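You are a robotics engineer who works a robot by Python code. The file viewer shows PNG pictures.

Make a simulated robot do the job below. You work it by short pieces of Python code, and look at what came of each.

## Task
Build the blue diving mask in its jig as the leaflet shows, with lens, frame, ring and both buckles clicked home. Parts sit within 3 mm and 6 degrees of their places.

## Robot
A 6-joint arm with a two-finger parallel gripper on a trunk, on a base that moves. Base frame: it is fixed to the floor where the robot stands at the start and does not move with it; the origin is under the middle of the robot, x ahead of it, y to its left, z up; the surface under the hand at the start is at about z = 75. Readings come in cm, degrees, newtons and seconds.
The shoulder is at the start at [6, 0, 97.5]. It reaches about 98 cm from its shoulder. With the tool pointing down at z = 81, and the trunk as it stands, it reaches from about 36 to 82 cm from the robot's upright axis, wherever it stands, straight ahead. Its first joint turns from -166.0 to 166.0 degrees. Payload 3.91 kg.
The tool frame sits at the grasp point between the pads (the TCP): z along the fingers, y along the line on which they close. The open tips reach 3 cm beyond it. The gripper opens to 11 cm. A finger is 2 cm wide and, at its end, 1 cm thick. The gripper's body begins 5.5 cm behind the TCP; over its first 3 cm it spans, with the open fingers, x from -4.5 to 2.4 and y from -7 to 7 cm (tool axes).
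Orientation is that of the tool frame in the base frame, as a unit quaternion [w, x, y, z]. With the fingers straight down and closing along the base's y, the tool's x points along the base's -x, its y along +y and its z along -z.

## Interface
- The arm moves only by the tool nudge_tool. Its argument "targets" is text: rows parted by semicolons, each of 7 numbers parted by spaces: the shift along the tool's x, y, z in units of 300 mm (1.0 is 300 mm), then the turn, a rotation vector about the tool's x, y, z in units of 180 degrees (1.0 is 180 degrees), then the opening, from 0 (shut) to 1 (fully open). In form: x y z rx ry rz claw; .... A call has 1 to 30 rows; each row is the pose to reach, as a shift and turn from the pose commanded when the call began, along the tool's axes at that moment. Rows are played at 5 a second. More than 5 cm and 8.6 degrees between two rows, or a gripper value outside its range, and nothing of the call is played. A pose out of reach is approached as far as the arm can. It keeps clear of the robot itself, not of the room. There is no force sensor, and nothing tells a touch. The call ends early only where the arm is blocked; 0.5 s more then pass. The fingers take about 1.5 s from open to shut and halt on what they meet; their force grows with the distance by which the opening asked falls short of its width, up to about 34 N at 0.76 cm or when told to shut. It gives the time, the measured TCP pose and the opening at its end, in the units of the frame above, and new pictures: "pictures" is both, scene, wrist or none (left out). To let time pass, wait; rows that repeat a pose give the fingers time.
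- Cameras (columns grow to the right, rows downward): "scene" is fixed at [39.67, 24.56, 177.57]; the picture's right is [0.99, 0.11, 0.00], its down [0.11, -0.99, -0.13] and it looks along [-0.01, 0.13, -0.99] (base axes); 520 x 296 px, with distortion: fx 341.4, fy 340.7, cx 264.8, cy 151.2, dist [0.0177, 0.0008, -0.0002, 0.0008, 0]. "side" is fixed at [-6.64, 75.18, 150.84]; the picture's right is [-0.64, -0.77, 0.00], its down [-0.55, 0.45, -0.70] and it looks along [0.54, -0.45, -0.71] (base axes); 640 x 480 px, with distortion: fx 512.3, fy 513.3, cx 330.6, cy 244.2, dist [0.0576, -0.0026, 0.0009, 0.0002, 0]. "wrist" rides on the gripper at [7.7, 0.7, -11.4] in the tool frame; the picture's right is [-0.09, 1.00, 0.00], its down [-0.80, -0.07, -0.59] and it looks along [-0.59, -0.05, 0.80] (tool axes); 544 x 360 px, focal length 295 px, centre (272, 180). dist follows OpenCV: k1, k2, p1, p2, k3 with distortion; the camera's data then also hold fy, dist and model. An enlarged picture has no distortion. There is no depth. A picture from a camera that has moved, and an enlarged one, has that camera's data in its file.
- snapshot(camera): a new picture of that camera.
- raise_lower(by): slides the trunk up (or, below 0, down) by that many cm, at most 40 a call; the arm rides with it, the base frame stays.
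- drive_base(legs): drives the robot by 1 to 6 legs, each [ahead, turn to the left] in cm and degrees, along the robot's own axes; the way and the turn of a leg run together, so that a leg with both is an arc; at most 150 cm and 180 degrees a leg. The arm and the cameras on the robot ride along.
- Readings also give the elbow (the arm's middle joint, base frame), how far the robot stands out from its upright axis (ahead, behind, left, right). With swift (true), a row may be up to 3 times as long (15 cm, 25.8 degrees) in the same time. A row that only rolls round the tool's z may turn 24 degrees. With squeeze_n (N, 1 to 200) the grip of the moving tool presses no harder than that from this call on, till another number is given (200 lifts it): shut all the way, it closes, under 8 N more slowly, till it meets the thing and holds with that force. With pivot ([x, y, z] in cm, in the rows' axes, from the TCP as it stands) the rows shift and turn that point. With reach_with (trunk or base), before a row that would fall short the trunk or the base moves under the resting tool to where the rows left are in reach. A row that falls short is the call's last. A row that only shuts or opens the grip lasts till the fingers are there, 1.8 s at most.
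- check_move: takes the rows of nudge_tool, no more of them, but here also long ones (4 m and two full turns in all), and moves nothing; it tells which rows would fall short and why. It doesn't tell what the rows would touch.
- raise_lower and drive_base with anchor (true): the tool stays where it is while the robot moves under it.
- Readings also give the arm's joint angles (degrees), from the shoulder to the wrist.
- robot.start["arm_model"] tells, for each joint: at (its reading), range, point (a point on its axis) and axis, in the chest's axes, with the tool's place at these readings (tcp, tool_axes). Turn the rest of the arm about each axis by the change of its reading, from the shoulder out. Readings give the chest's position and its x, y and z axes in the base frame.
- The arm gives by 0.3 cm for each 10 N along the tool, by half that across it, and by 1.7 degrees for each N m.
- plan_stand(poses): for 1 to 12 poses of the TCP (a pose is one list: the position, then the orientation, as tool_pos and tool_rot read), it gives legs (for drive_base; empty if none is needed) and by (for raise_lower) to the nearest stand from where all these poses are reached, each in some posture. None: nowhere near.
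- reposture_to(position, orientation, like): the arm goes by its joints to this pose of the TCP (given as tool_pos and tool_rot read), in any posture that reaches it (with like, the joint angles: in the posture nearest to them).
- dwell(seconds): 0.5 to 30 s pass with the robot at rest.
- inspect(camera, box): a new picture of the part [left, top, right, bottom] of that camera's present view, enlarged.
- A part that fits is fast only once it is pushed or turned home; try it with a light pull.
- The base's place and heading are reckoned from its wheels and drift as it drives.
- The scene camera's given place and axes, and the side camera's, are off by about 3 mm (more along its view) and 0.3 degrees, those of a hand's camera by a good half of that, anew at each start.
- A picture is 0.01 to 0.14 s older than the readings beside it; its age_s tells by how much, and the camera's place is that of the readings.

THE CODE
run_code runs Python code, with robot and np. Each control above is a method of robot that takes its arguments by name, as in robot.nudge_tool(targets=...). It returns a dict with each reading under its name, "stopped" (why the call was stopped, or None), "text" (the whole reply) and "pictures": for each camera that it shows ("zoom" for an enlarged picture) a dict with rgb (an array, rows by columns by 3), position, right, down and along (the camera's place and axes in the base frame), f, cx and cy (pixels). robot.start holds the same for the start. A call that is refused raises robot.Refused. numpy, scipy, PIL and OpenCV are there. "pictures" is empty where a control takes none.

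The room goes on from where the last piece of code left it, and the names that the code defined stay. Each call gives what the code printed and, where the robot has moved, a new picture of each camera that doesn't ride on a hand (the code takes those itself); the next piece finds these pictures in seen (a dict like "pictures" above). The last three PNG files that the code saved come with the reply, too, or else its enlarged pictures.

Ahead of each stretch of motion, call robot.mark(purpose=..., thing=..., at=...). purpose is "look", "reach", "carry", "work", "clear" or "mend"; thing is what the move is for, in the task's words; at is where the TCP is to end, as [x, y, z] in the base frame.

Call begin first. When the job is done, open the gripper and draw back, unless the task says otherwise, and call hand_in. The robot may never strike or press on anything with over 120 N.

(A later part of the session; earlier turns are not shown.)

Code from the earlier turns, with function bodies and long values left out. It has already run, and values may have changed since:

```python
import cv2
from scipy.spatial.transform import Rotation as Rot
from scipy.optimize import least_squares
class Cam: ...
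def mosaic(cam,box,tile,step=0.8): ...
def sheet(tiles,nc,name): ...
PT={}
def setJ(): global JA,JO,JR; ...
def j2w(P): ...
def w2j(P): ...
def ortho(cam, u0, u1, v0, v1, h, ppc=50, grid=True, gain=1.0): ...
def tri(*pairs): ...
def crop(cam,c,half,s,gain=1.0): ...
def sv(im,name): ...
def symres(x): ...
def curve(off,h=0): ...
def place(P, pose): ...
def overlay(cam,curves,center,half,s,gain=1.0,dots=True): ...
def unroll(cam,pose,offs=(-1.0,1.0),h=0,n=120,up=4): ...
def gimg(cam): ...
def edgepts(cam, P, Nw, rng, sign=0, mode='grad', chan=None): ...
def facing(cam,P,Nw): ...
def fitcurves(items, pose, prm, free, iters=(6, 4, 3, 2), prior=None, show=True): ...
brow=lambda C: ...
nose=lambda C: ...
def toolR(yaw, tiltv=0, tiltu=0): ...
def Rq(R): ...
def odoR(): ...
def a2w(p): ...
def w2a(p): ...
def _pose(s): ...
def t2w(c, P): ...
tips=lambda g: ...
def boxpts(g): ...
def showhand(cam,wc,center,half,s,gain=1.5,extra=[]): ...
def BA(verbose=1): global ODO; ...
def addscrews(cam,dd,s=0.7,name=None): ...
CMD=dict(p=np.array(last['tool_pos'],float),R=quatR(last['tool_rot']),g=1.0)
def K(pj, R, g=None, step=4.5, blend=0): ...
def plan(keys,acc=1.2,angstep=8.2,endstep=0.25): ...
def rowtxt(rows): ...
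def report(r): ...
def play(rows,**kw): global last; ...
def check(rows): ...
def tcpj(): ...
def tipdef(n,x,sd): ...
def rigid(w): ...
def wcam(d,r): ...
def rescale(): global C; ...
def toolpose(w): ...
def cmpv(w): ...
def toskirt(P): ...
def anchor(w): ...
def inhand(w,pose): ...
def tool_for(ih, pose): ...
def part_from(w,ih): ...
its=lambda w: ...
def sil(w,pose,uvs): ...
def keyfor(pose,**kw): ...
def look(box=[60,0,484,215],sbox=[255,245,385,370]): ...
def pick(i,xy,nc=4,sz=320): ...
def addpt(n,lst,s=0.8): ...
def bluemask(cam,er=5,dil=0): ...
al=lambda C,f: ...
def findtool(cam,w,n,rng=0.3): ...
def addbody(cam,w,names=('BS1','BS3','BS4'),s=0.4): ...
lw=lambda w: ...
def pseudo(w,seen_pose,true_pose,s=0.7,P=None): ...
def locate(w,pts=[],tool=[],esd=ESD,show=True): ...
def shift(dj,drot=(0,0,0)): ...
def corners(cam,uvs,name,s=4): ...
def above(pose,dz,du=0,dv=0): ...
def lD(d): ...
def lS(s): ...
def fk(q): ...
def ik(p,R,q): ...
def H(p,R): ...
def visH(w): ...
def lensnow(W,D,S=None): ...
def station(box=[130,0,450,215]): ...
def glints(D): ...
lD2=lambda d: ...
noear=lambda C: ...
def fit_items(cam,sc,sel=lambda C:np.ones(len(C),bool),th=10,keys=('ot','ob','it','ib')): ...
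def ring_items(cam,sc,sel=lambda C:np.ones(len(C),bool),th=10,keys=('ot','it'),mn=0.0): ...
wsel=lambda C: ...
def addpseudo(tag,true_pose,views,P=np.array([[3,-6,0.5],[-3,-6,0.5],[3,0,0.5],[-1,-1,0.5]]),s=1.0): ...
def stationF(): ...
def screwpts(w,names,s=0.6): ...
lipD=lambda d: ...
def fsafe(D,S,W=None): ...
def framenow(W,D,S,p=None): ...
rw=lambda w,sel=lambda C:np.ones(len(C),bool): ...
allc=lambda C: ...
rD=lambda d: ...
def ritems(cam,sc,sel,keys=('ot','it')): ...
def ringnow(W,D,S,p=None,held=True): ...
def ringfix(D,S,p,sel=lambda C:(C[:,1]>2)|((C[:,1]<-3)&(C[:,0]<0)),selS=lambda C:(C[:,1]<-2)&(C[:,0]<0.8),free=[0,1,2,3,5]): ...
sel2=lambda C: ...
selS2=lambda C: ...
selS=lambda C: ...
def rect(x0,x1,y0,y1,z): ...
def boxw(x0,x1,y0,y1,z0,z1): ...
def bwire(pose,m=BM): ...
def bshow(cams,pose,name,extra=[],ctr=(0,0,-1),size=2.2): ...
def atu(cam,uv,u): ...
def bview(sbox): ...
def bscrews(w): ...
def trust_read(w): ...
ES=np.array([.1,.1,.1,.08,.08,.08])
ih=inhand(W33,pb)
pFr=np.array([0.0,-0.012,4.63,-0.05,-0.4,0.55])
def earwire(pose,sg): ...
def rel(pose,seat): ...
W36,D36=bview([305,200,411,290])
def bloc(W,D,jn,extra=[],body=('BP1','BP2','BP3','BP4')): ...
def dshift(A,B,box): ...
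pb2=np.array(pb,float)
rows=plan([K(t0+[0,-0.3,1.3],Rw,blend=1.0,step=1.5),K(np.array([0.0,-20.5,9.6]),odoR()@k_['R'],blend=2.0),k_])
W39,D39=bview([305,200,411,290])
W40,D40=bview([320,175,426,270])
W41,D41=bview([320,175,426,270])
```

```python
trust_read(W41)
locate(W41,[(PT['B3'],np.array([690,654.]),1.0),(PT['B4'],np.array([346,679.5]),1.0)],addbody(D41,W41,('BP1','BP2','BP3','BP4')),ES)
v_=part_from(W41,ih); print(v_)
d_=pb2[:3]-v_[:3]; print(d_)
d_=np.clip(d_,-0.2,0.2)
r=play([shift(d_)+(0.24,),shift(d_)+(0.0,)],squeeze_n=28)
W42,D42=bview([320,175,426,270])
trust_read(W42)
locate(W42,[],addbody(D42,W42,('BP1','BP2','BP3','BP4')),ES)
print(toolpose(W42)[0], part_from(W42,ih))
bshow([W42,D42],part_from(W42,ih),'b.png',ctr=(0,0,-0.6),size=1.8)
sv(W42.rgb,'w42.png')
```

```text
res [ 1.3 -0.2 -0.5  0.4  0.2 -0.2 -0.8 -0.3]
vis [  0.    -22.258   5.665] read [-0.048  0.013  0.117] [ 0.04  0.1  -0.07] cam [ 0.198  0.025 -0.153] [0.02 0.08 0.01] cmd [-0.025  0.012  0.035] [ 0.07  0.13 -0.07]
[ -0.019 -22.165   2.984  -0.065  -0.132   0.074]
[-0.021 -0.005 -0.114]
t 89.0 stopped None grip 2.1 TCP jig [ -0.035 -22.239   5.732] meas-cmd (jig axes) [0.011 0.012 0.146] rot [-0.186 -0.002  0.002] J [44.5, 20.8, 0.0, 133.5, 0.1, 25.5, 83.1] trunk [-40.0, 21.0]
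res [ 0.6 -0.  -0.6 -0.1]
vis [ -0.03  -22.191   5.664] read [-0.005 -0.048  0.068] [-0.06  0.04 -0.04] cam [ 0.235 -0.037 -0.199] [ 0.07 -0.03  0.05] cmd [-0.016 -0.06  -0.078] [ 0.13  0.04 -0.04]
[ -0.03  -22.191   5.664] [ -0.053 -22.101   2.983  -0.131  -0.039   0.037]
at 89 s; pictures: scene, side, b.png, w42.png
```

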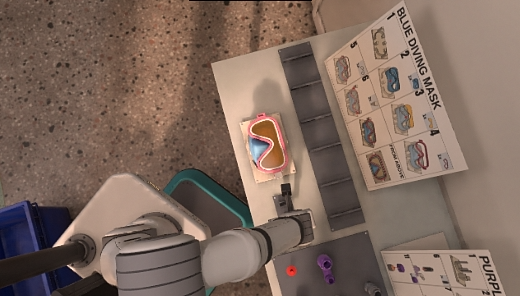

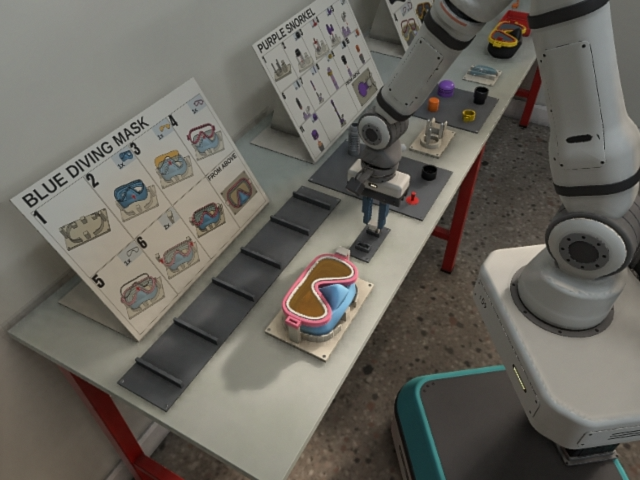

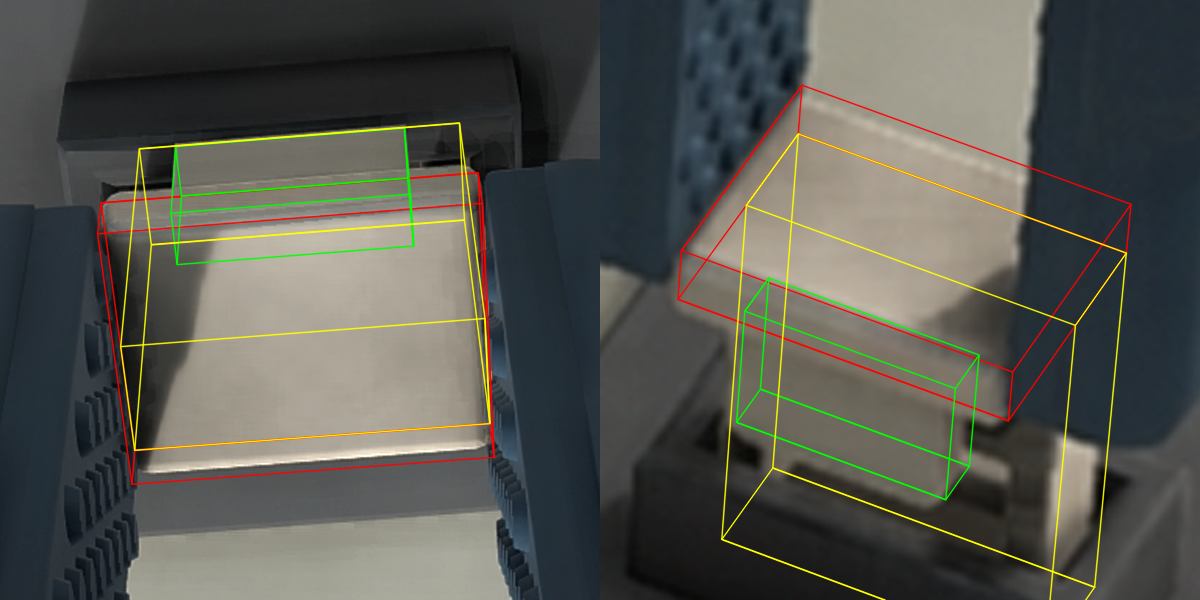

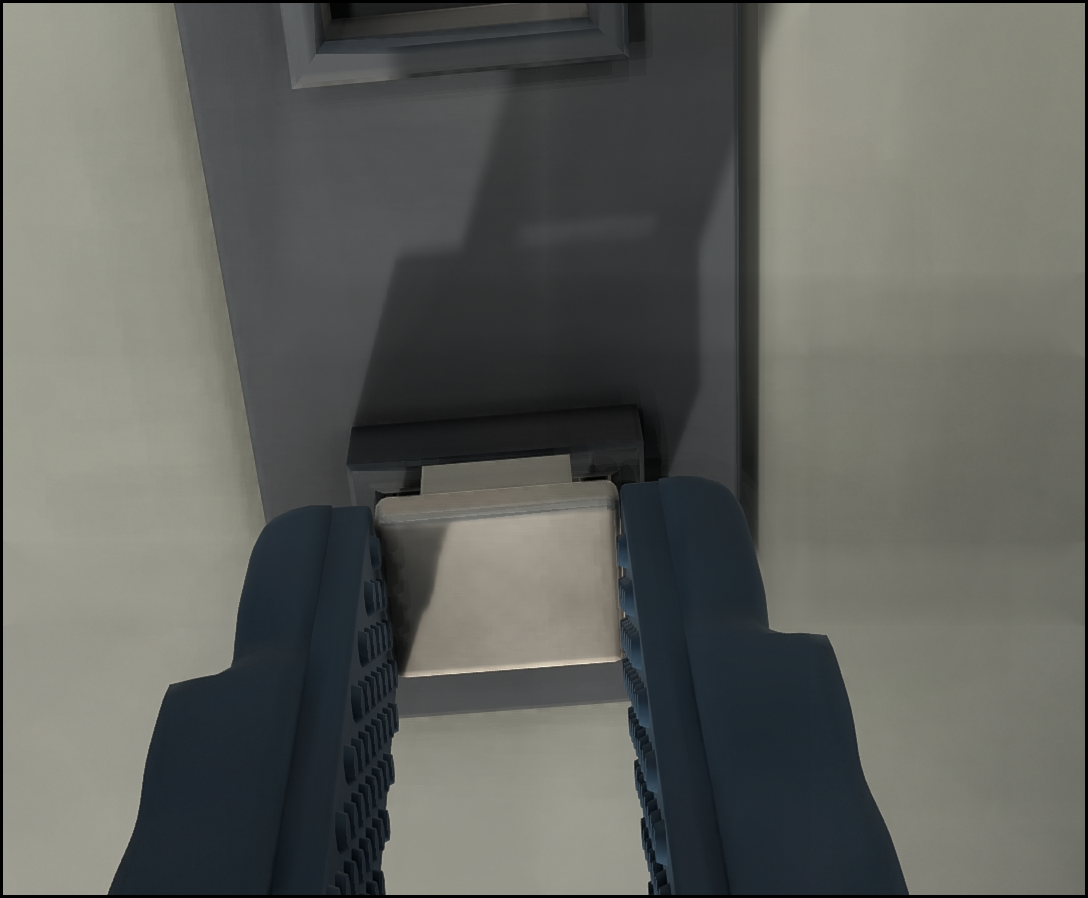

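```python
ih1=ih
for box in [(270,20,650,110),(330,400,660,450),(400,690,620,735)]: print(dshift(W41,W42,box))
trust_read(W42)
locate(W42,[(PT['B3'],np.array([689,656.5]),1.0),(PT['B4'],np.array([345,682.]),1.0)],addbody(D42,W42,('BP1','BP2','BP3','BP4')),ES)
ihn=inhand(W42,pb2); print(ihn)
ih=(np.array([ihn[0][0],ih1[0][1],ihn[0][2]]),ih1[1])
bshow([W42,D42],part_from(W42,ih),'b.png',ctr=(0,0,-0.6),size=1.8)
D42j=Cam(mosaic('side',[262,240,380,365],(106,80))); S42=Cam(mosaic('scene',[232,100,310,205],(87,50)))
seatB2=above(pFr,1.37,0.48,9.185); seatB2[3:]=(Rot.from_euler('xyz',pFr[3:],degrees=True)*Rot.from_euler('z',180,degrees=True)).as_euler('xyz',degrees=True); print(seatB2)
t=[]
for cam in (D42j,S42):
    for sg in (1,-1):
        P=j2w(place(np.array([0.48,8.6*sg,0.97]),pFr)); pxcm=cam.f/((P-cam.pose()[0])@cam.pose()[1][2]); s=300/(2.0*pxcm)
        t.append(cv2.resize(overlay(cam,earwire(pFr,sg),cam.proj(P),(300/s,300/s),s,1.1,dots=False),(600,600)))
sheet(t,2,'c.png'); sv(D42j.rgb,'d.png')
```

```text
(array([0.01, 2.02], dtype=float32), 0.856)
(array([-0.78,  2.49], dtype=float32), 0.98)
(array([4.36, 2.21], dtype=float32), 0.974)
res [ 1.6 -0.3 -0.5  0.3  0.2 -0.2 -0.9 -0.3]
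vis [  0.009 -22.24    5.625] read [-0.044  0.001  0.107] [-0.05  0.15 -0.08] cam [ 0.196  0.012 -0.16 ] [ 0.07  0.07 -0.  ] cmd [-0.055 -0.011 -0.039] [ 0.14  0.15 -0.09]
(array([ 0.07 , -0.063,  2.755]), array([[-0.004,  1.   ,  0.   ],
       [ 1.   ,  0.004,  0.005],
       [ 0.005,  0.   , -1.   ]]))
[   0.382    9.178    5.995    0.05     0.4   -179.45 ]
at 89 s; pictures: b.png, c.png, d.png
```

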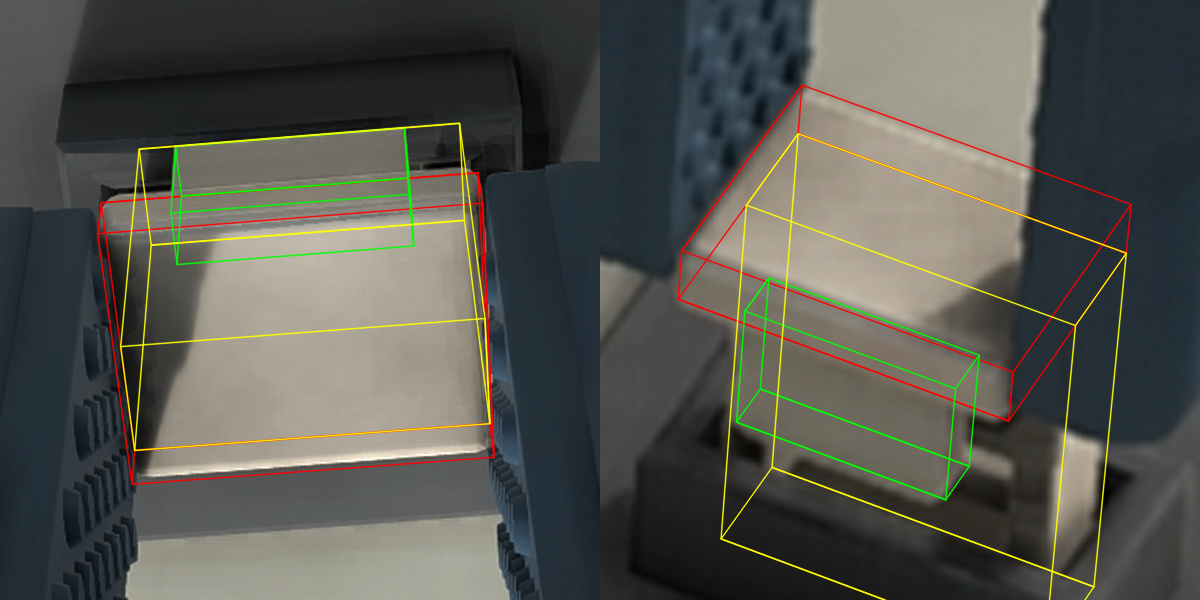

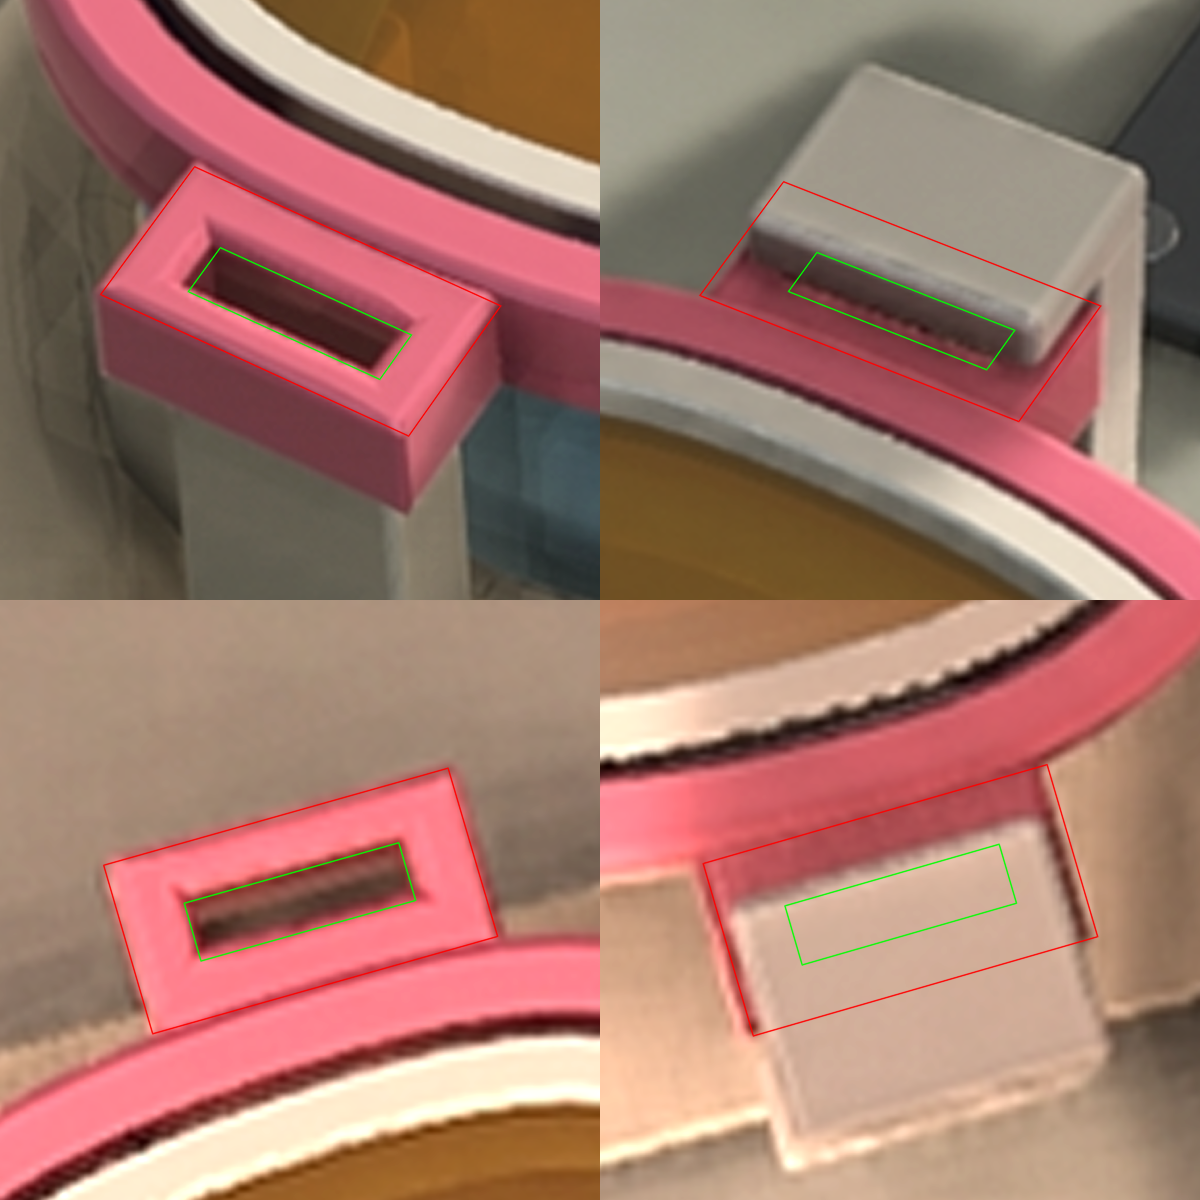

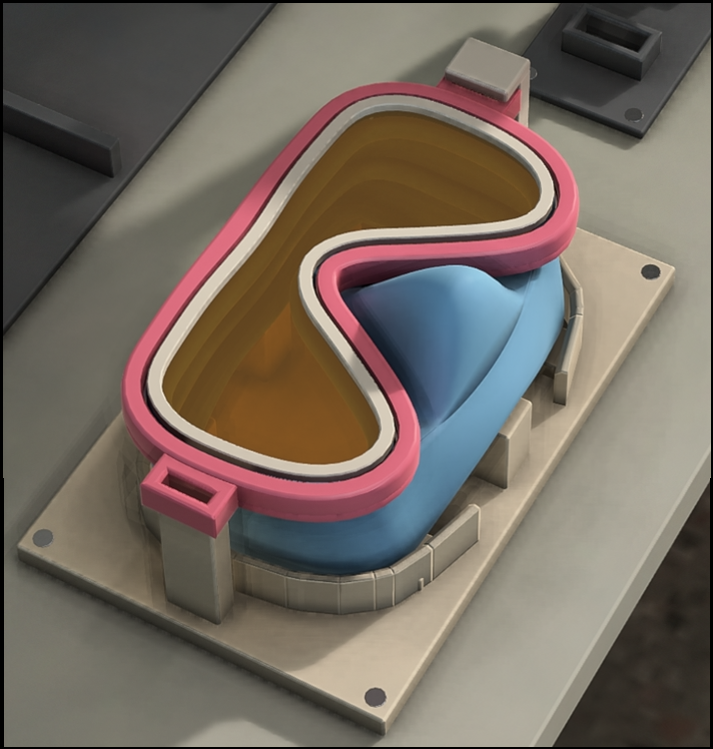

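```python
ih=(np.array([0.105,-0.032,2.75]),ih1[1])
hov=above(seatB2,1.7,0,-0.2)   # buckle's -y = outward
kh=keyfor(hov,step=1.5); ka=keyfor(above(seatB2,4.3,0,-0.7),step=4.5,blend=2.0)
t0=tcpj(); Rw=odoR()@CMD['R']
keys=[K(t0+[0,0,2.2],Rw,step=1.5,blend=0.6),
      K([0.1,-18.5,13.2],toolR(-160),blend=3.0),
      K([0.3,-4,14.3],toolR(-85),blend=4.0),
      K([0.38,8.0,14.0],toolR(-8),blend=2.0),
      ka,kh]
rows=plan(keys)
print(len(rows)); check(rows[:22])
for p_,R_,g_ in rows:
    pj_=w2j(a2w(p_)); Rj=JR.T@odoR()@R_; print(pj_.round(2),round(np.degrees(np.arctan2(Rj[1,0],Rj[0,0])),1),g_, 'bottom h',round(pj_[2]-2.75-3.2,2))
print(robot.check_move(targets=rowtxt([rows[8],rows[16],rows[22],rows[-1]]))['text'])
```

```text
28
22 rows; every row is in reach
[ -0.05 -22.25   6.62] 90.1 0.0 bottom h 0.67
[ -0.04 -22.09   7.95] 90.8 0.0 bottom h 2.0
[ -0.01 -21.33   9.11] 95.0 0.0 bottom h 3.16
[  0.04 -20.14  10.83] 101.3 0.0 bottom h 4.88
[  0.09 -18.39  12.52] 109.2 0.0 bottom h 6.57
[  0.12 -17.01  13.15] 117.2 0.0 bottom h 7.2
[  0.14 -15.56  13.42] 125.2 0.0 bottom h 7.47
[  0.16 -14.01  13.54] 133.2 0.0 bottom h 7.59
[  0.18 -12.46  13.66] 141.3 0.0 bottom h 7.71
[  0.2  -10.91  13.78] 149.3 0.0 bottom h 7.83
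[ 0.23 -9.36 13.89] 157.3 0.0 bottom h 7.94
[ 0.25 -7.81 14.01] 165.3 0.0 bottom h 8.06
[ 0.27 -6.26 14.11] 173.3 0.0 bottom h 8.16
[ 0.29 -4.71 14.18] -178.7 0.0 bottom h 8.23
[ 0.3  -3.32 14.21] -170.7 0.0 bottom h 8.26
[ 0.31 -2.08 14.22] -162.7 0.0 bottom h 8.27
[ 0.32 -0.83 14.22] -154.6 0.0 bottom h 8.27
[ 0.33  0.42 14.19] -146.6 0.0 bottom h 8.24
[ 0.34  1.67 14.16] -138.6 0.0 bottom h 8.21
[ 0.35  2.92 14.13] -130.6 0.0 bottom h 8.18
[ 0.35  4.17 14.1 ] -122.6 0.0 bottom h 8.15
[ 0.36  5.42 14.06] -114.6 0.0 bottom h 8.11
[ 0.37  6.64 14.02] -106.6 0.0 bottom h 8.07
[ 0.37  7.65 13.91] -98.8 0.0 bottom h 7.96
[ 0.33  9.14 13.44] -93.0 0.0 bottom h 7.49
[ 0.31  9.65 12.67] -89.3 0.0 bottom h 6.72
[ 0.32  9.64 11.22] -89.3 0.0 bottom h 5.27
[ 0.32  9.49 10.44] -89.3 0.0 bottom h 4.49
would fall short: row 4 (row 4: joint 6 at its end (1 is at the shoulder); short by 1.8 cm and 132.0 degrees; another posture of the arm reaches the last pose; with reach_with the robot looks for a place from which the rows are in reach)
at 89 s; pictures: scene, side
```

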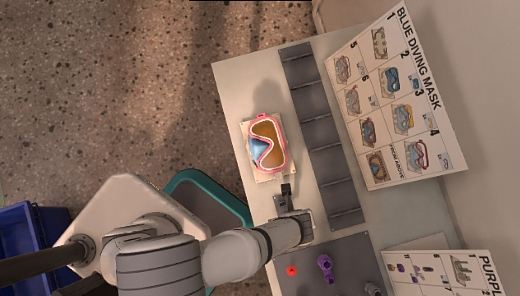

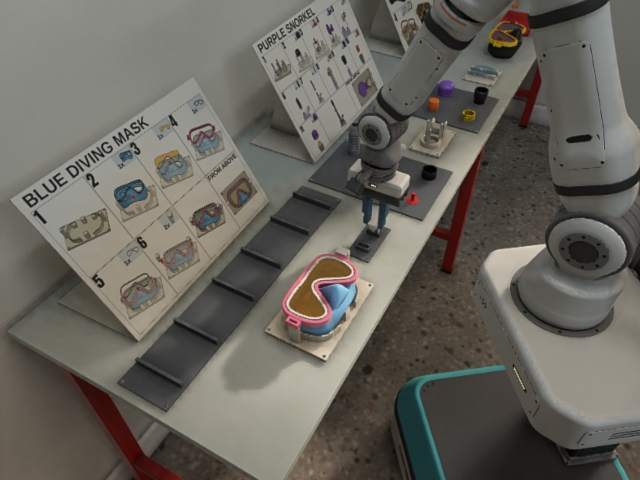

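```python
hov=above(seatB2,1.7,0,-0.2); hov[5]-=0.85
ap=above(seatB2,4.3,0,-0.7); ap[5]-=0.85
kh=keyfor(hov,step=1.5); ka=keyfor(ap,step=4.5,blend=2.0)
keys=[K(t0+[0,0,2.6],Rw,step=1.5,blend=0.6),
      K([0.1,-18.5,13.2],toolR(-160),blend=3.0),
      K([0.3,-4,14.3],toolR(-85),blend=4.0),
      K([0.38,8.0,14.0],toolR(-8),blend=2.0),
      ka,kh]
rows=plan(keys)
print(np.degrees(Rot.from_matrix(CMD['R'].T@rows[-1][1]).as_rotvec()),np.degrees(Rot.from_matrix(CMD['R'].T@rows[15][1]).as_rotvec()))
txt=robot.check_move(targets=rowtxt(rows))['text']; print(len(rows),txt)
if 'every row' in txt and len(rows)<=30:
    robot.mark(purpose='carry',thing='second buckle',at=[float(a) for a in keyfor(seatB2)['p']])
    r=play(rows)
    W43,D43=bview([240,265,346,355])
    trust_read(W43)
    print(toolpose(W43)[0], part_from(W43,ih))
    for n in ['J1','J2']: print(n, W43.proj(PT[n]).round(1))
    sv(W43.rgb,'w43.png'); sv(D43.rgb,'d43.png')
```

```text
[   0.566   -0.123 -179.699] [   0.255    0.04  -105.786]
28 every row is in reach
t 95.0 stopped None grip 2.1 TCP jig [ 0.399  9.5   10.442] meas-cmd (jig axes) [ 0.074  0.006 -0.003] rot [ 0.144 -0.077 -0.046] J [1.4, 23.8, 0.0, 116.1, -0.5, 39.9, -52.8] trunk [-40.0, 21.0]
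[ 0.399  9.5   10.442] [  0.449   9.389   7.692  -0.03    0.545 179.598]
J1 [992.1 216.6]
J2 [ 93.7 297.7]
at 95 s; pictures: scene, side, w43.png, d43.png
```

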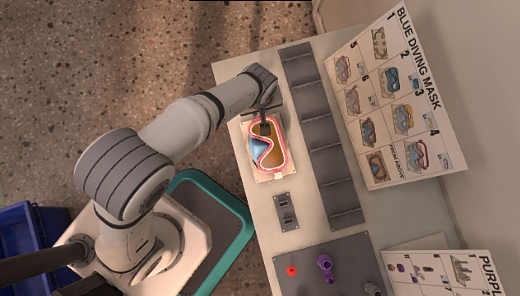

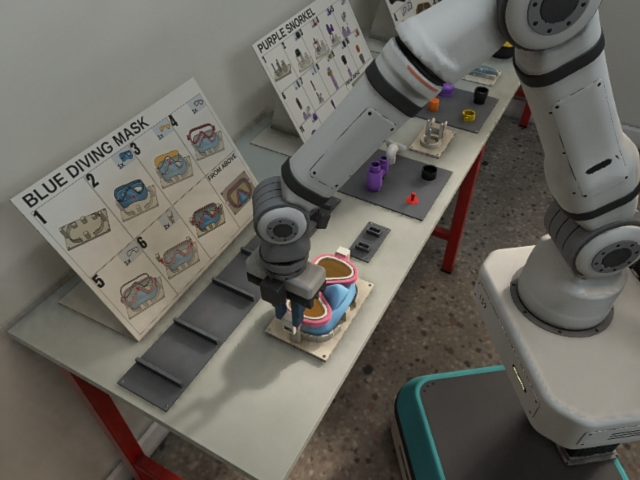

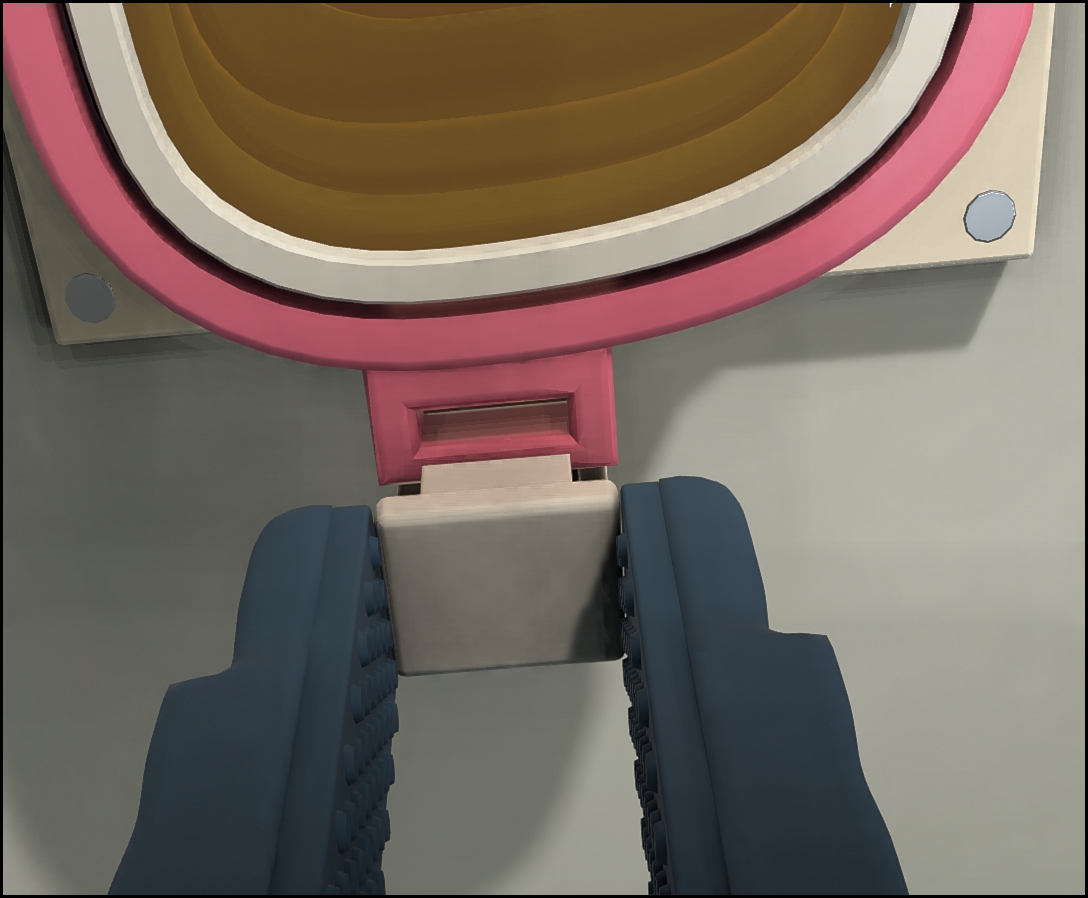

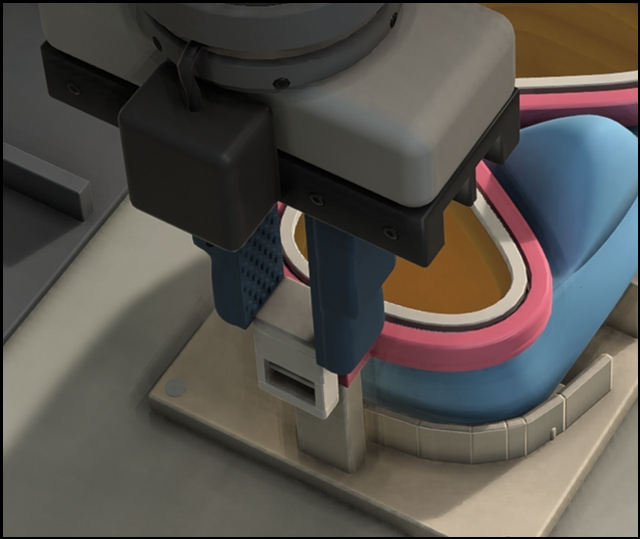

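```python
BS=('BS1','BS3','BS4')
pb43=bloc(W43,D43,['J1'],[(PT['J2'],np.array([90.5,298.]),0.8)],BS); print(pb43,rel(pb43,seatB2))
bshow([W43,D43],pb43,'b.png',extra=earwire(pFr,1),ctr=(0,0.6,-1.5),size=1.8)
im=cv2.resize(W43.rgb[340:520,350:650],None,fx=4,fy=4,interpolation=cv2.INTER_CUBIC); sv(np.clip(im*1.2,0,255).astype(np.uint8),'c.png')
```

```text
res [ 0.3  0.4 -0.6 -0.7  1.2 -0.  -0.9 -0.3 -0.3  0. ]
vis [ 0.354  9.528 10.41 ] read [ 0.045 -0.027  0.031] [0.12 0.1  0.08] cam [-0.174 -0.05  -0.032] [-0.01 -0.03 -0.03] cmd [-0.029 -0.033  0.034] [-0.03  0.18  0.12]
[  0.406   9.414   7.661   0.022   0.579 179.575] (array([-0.037, -0.234,  1.666]), array([ 0.03, -0.18, -0.97]))
at 95 s; pictures: b.png, c.png
```

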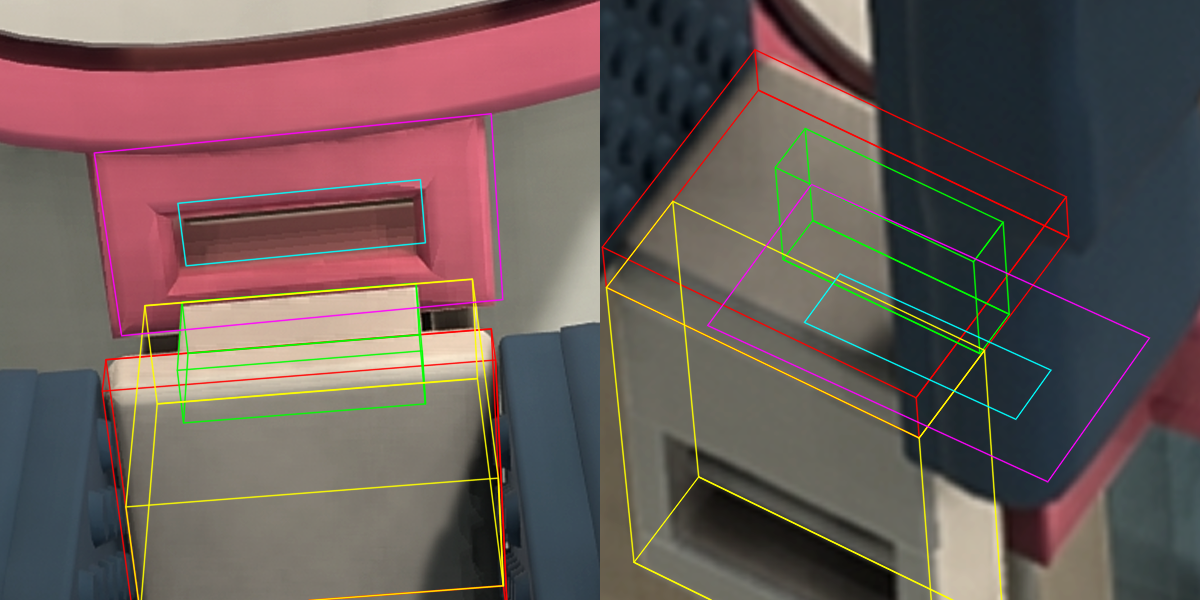

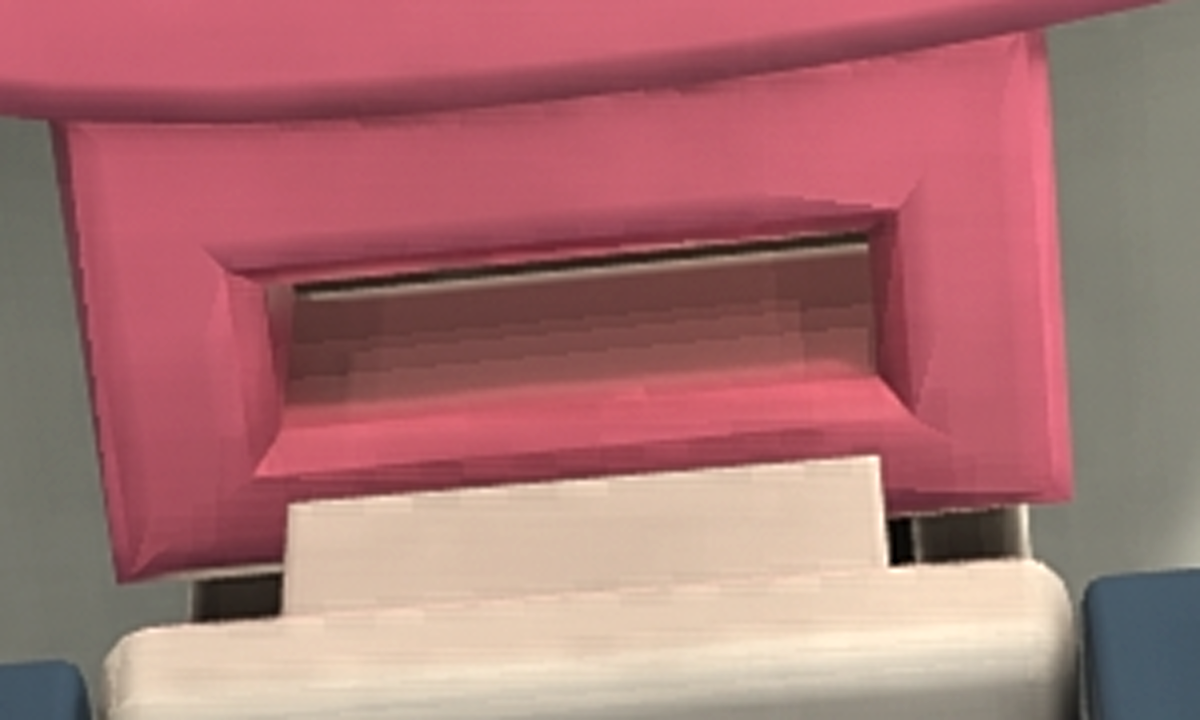

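```python
def backp(cam,uv,h):
    o=least_squares(lambda x:cam.proj(j2w([x[0],x[1],h]))-uv,[0.4,8.6]); return o.x
c2w=lambda q:(np.array(q,float)+0.5)/4-0.5+[350,340]
for nm,h,qs in (('chamfer',5.58,[(228,272),(900,210),(918,417),(255,473)]),('inner',5.45,[(265,283),(872,232),(878,376),(285,410)]),('ear',5.57,[(52,122),(1047,36),(1072,498),(118,582)]),('tongue',pb43[2]-1.32,[(290,505),(880,456)])):
    P_=np.array([backp(W43,c2w(q),h) for q in qs]); print(nm,P_.round(3).tolist(),P_.mean(0).round(3))
print('model slot',place(np.array([0.48,8.62,0.97]),pFr))
print('model tongue',place(np.array([0,0.73,-1.32]),pb43),place(np.array([0,0.565,-1.32]),pb43))
```

```text
chamfer [[1.262, 8.432], [-0.382, 8.42], [-0.392, 8.958], [1.259, 8.96]] [0.437 8.692]
inner [[1.187, 8.521], [-0.311, 8.523], [-0.3, 8.899], [1.177, 8.857]] [0.438 8.7  ]
ear [[1.64, 8.02], [-0.76, 8.021], [-0.76, 9.212], [1.637, 9.225]] [0.439 8.619]
tongue [[1.112, 8.713], [-0.292, 8.713]] [0.41  8.713]
model slot [0.39  8.613 5.596]
model tongue [0.414 8.683 6.341] [0.415 8.848 6.341]
at 95 s; pictures: none, as the robot has not moved
```

```python
rows=[shift(d,(0,0,a))+(0.0,) for d,a in (([0.015,-0.11,-0.22],0.35),([0.027,-0.175,-0.48],0.6),([0.027,-0.18,-0.64],0.6))]
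r=play(rows)
W44,D44=bview([240,265,346,355])
trust_read(W44)
for n in ['J1','J2']: print(n, W44.proj(PT[n]).round(1))
pb44=bloc(W44,D44,['J1','J2'],[],BS); print(pb44,rel(pb44,seatB2))
sv(W44.rgb,'w44.png')
im=cv2.resize(W44.rgb[370:550,350:650],None,fx=4,fy=4,interpolation=cv2.INTER_CUBIC); sv(np.clip(im*1.2,0,255).astype(np.uint8),'c.png')
```

```text
t 96.0 stopped None grip 2.1 TCP jig [0.386 9.365 9.722] meas-cmd (jig axes) [ 0.034  0.05  -0.083] rot [ 0.143 -0.075 -0.138] J [1.6, 24.4, 0.0, 116.5, -0.5, 38.9, -53.4] trunk [-40.0, 21.0]
J1 [1002.6  250.7]
J2 [ 82.8 324.5]
res [ 0.3  0.7 -0.2 -1.   2.6  0.6 -1.  -0.6 -0.4 -0.2]
vis [0.359 9.349 9.737] read [ 0.028  0.016 -0.015] [ 0.1  -0.02  0.17] cam [-0.173  0.131  0.041] [ 0.05 -0.05  0.1 ] cmd [-0.006 -0.034  0.068] [-0.05  0.06  0.31]
[  0.405   9.236   6.987   0.004   0.46  179.99 ] (array([-0.03 , -0.057,  0.992]), array([ 0.05, -0.06, -0.56]))
at 96 s; pictures: scene, side, w44.png, c.png
```

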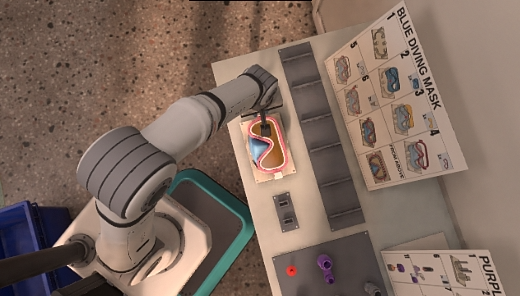

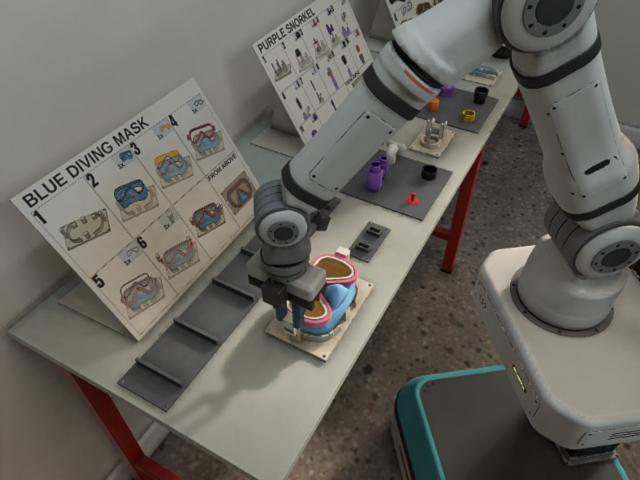

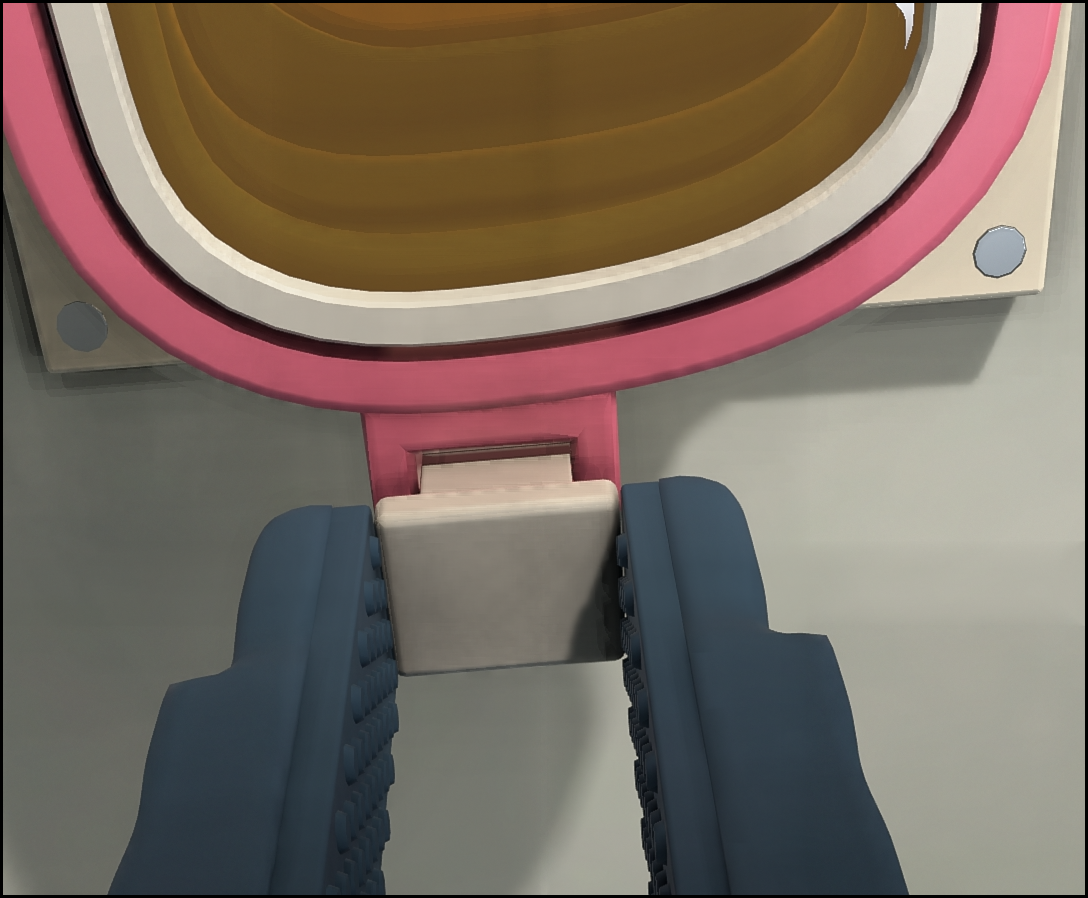

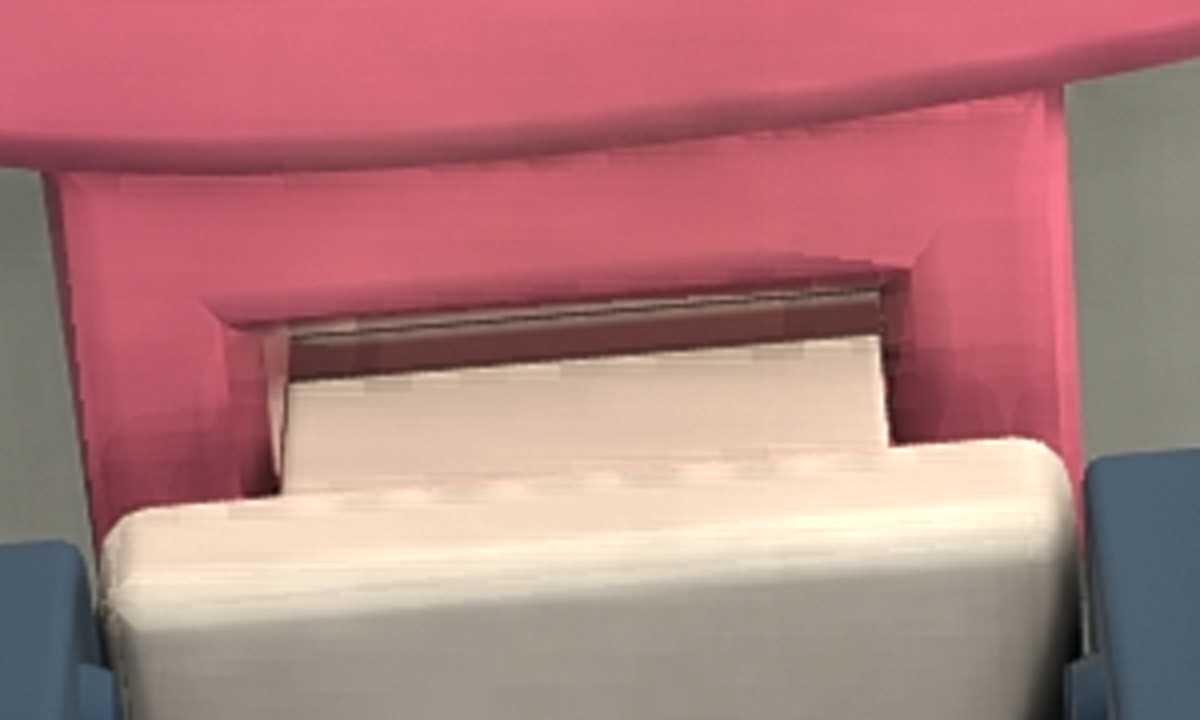

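```python
rows=[shift(d,(0,0,0.2))+(0.0,) for d in ([0.02,0,-0.15],[0.02,0,-0.45],[0.02,0,-0.78])]
r=play(rows)
W45,D45=bview([240,265,346,355])
pb45=bloc(W45,D45,['J1','J2'],[],BS); print(pb45,rel(pb45,seatB2))
hs=dshift(W44,W45,(400,505,600,690)); print('head in hand',hs)
sv(W45.rgb,'w45.png')
if rel(pb45,seatB2)[0][2]<0.32 and hs is not None and abs(hs[0][1])<3:
    robot.mark(purpose='work',thing='second buckle',at=[float(a) for a in w2a(j2w(tcpj()+[0,0,-0.2]))])
    r=play([shift([0,0,-d])+(0.0,) for d in (0.2,0.45,0.7,0.95)])
    W46,D46=bview([240,265,346,355])
    pb46=bloc(W46,D46,['J1','J2'],[],BS); print(pb46,rel(pb46,seatB2)); print('head in hand',dshift(W44,W46,(400,505,600,690)))
    t=[]
    for W_ in (W45,W46):
        t.append(np.clip(cv2.resize(W_.rgb[415:535,350:650],None,fx=4,fy=4,interpolation=cv2.INTER_CUBIC)*1.1,0,255).astype(np.uint8))
    sv(np.vstack(t),'d.png'); sv(np.hstack([D45.rgb,D46.rgb]),'d46.png')
```

```text
t 97.0 stopped None grip 2.1 TCP jig [0.412 9.376 8.932] meas-cmd (jig axes) [ 0.04   0.061 -0.093] rot [ 0.048 -0.14   0.234] J [1.6, 25.2, 0.0, 116.7, -0.5, 37.9, -53.9] trunk [-40.0, 21.0]
res [ 1.7 -0.4 -2.9  0.3  0.1 -0.5 -0.6 -0.5  0.6 -0.2]
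vis [0.412 9.375 9.071] read [ 0.     0.    -0.139] [0.27 0.16 0.07] cam [-0.129 -0.047 -0.071] [ 0.33  0.15 -0.17] cmd [-0.04  -0.061 -0.046] [ 0.22  0.3  -0.16]
[   0.472    9.251    6.322    0.276    0.702 -179.333] (array([-0.093, -0.071,  0.326]), array([-0.22, -0.3 ,  0.11]))
head in hand (array([-1.3 ,  0.13], dtype=float32), 0.982)
at 97 s; pictures: scene, side, w45.png
```

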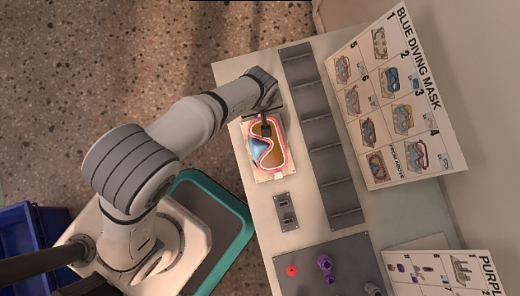

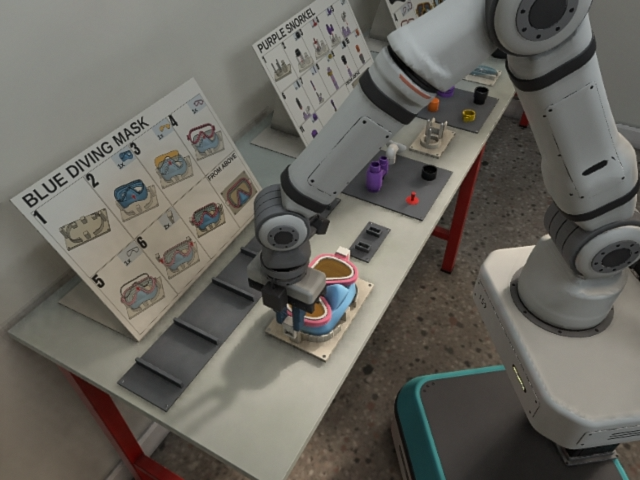

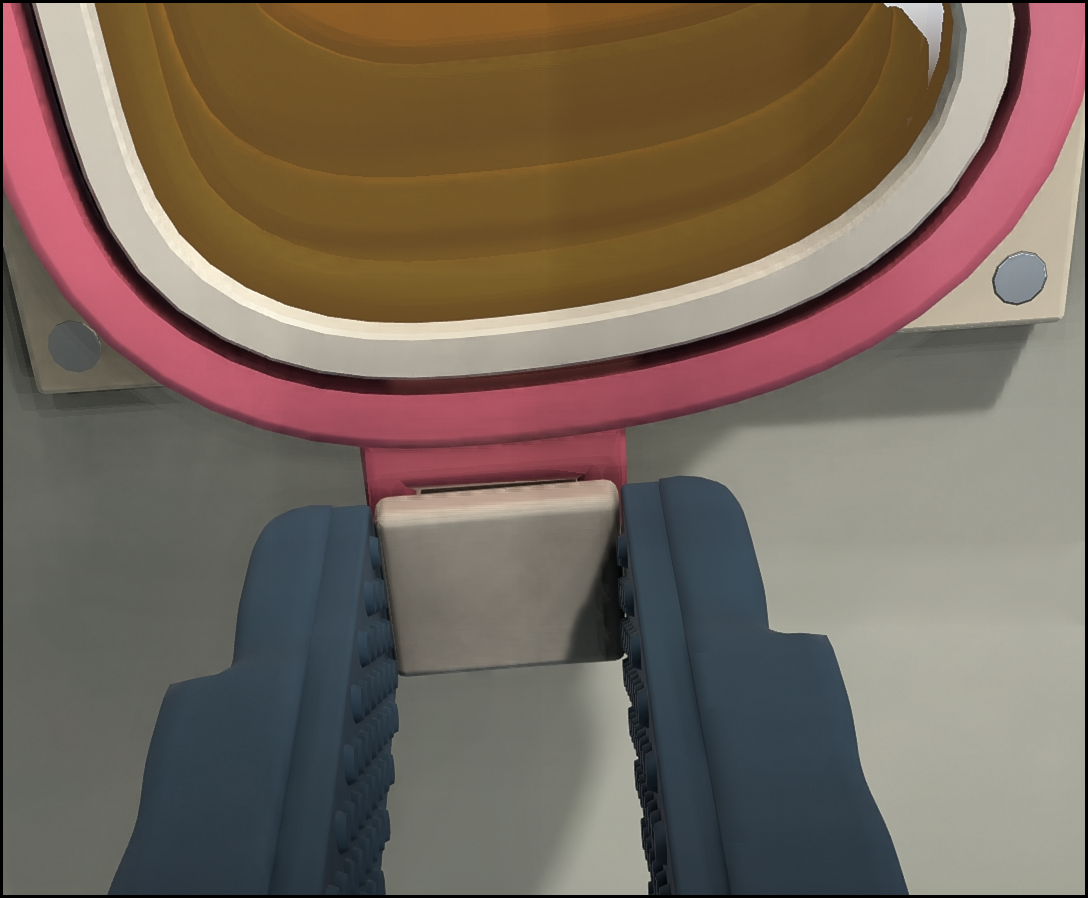

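```python
robot.mark(purpose='work',thing='second buckle',at=[float(a) for a in w2a(j2w(tcpj()+[0,0,-0.2]))])
r=play([shift([0,0,-d])+(0.0,) for d in (0.2,0.45,0.7,0.97)])
W46,D46=bview([240,265,346,355])
pb46=bloc(W46,D46,['J1'],[],BS); print(pb46,rel(pb46,seatB2)); print('head in hand',dshift(W44,W46,(400,505,600,690)))
for nm,box in dict(body=(130,60,440,260),rim=(400,290,550,380),nose=(500,110,630,260),jig=(150,370,210,420),wall=(380,420,560,470)).items(): print(nm,dshift(D45,D46,box))
t=[]
for W_ in (W45,W46):
    t.append(np.clip(cv2.resize(W_.rgb[415:535,350:650],None,fx=4,fy=4,interpolation=cv2.INTER_CUBIC)*1.1,0,255).astype(np.uint8))
sv(np.vstack(t),'d.png'); sv(np.hstack([D45.rgb,D46.rgb]),'d46.png'); sv(W46.rgb,'w46.png')
```

```text
t 97.9 stopped None grip 2.1 TCP jig [0.451 9.468 8.942] meas-cmd (jig axes) [0.078 0.154 0.887] rot [ 0.274 -0.262  0.076] J [1.6, 25.6, 0.0, 116.7, -0.4, 37.4, -54.0] trunk [-40.0, 21.0]
res [ 0.4 -0.5  1.9  1.  -0.9 -0.8  0.3 -0.3]
vis [0.394 9.426 8.782] read [0.057 0.042 0.159] [ 0.24 -0.05  0.02] cam [-0.193 -0.049 -0.091] [ 0.15 -0.07 -0.05] cmd [-0.021 -0.111 -0.728] [-0.03  0.21 -0.06]
[   0.449    9.313    6.033    0.02     0.613 -179.439] (array([-0.068, -0.134,  0.037]), array([ 0.03, -0.21,  0.01]))
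head in hand (array([-0.75,  1.29], dtype=float32), 0.977)
body (array([0.55, 7.82], dtype=float32), 0.998)
rim (array([-1.44,  3.49], dtype=float32), 0.977)
nose (array([-1.01,  1.  ], dtype=float32), 0.983)
jig (array([-0.04,  0.01], dtype=float32), 0.994)
wall (array([-0.01,  0.08], dtype=float32), 0.999)
at 98 s; pictures: scene, side, d.png, d46.png, w46.png
```

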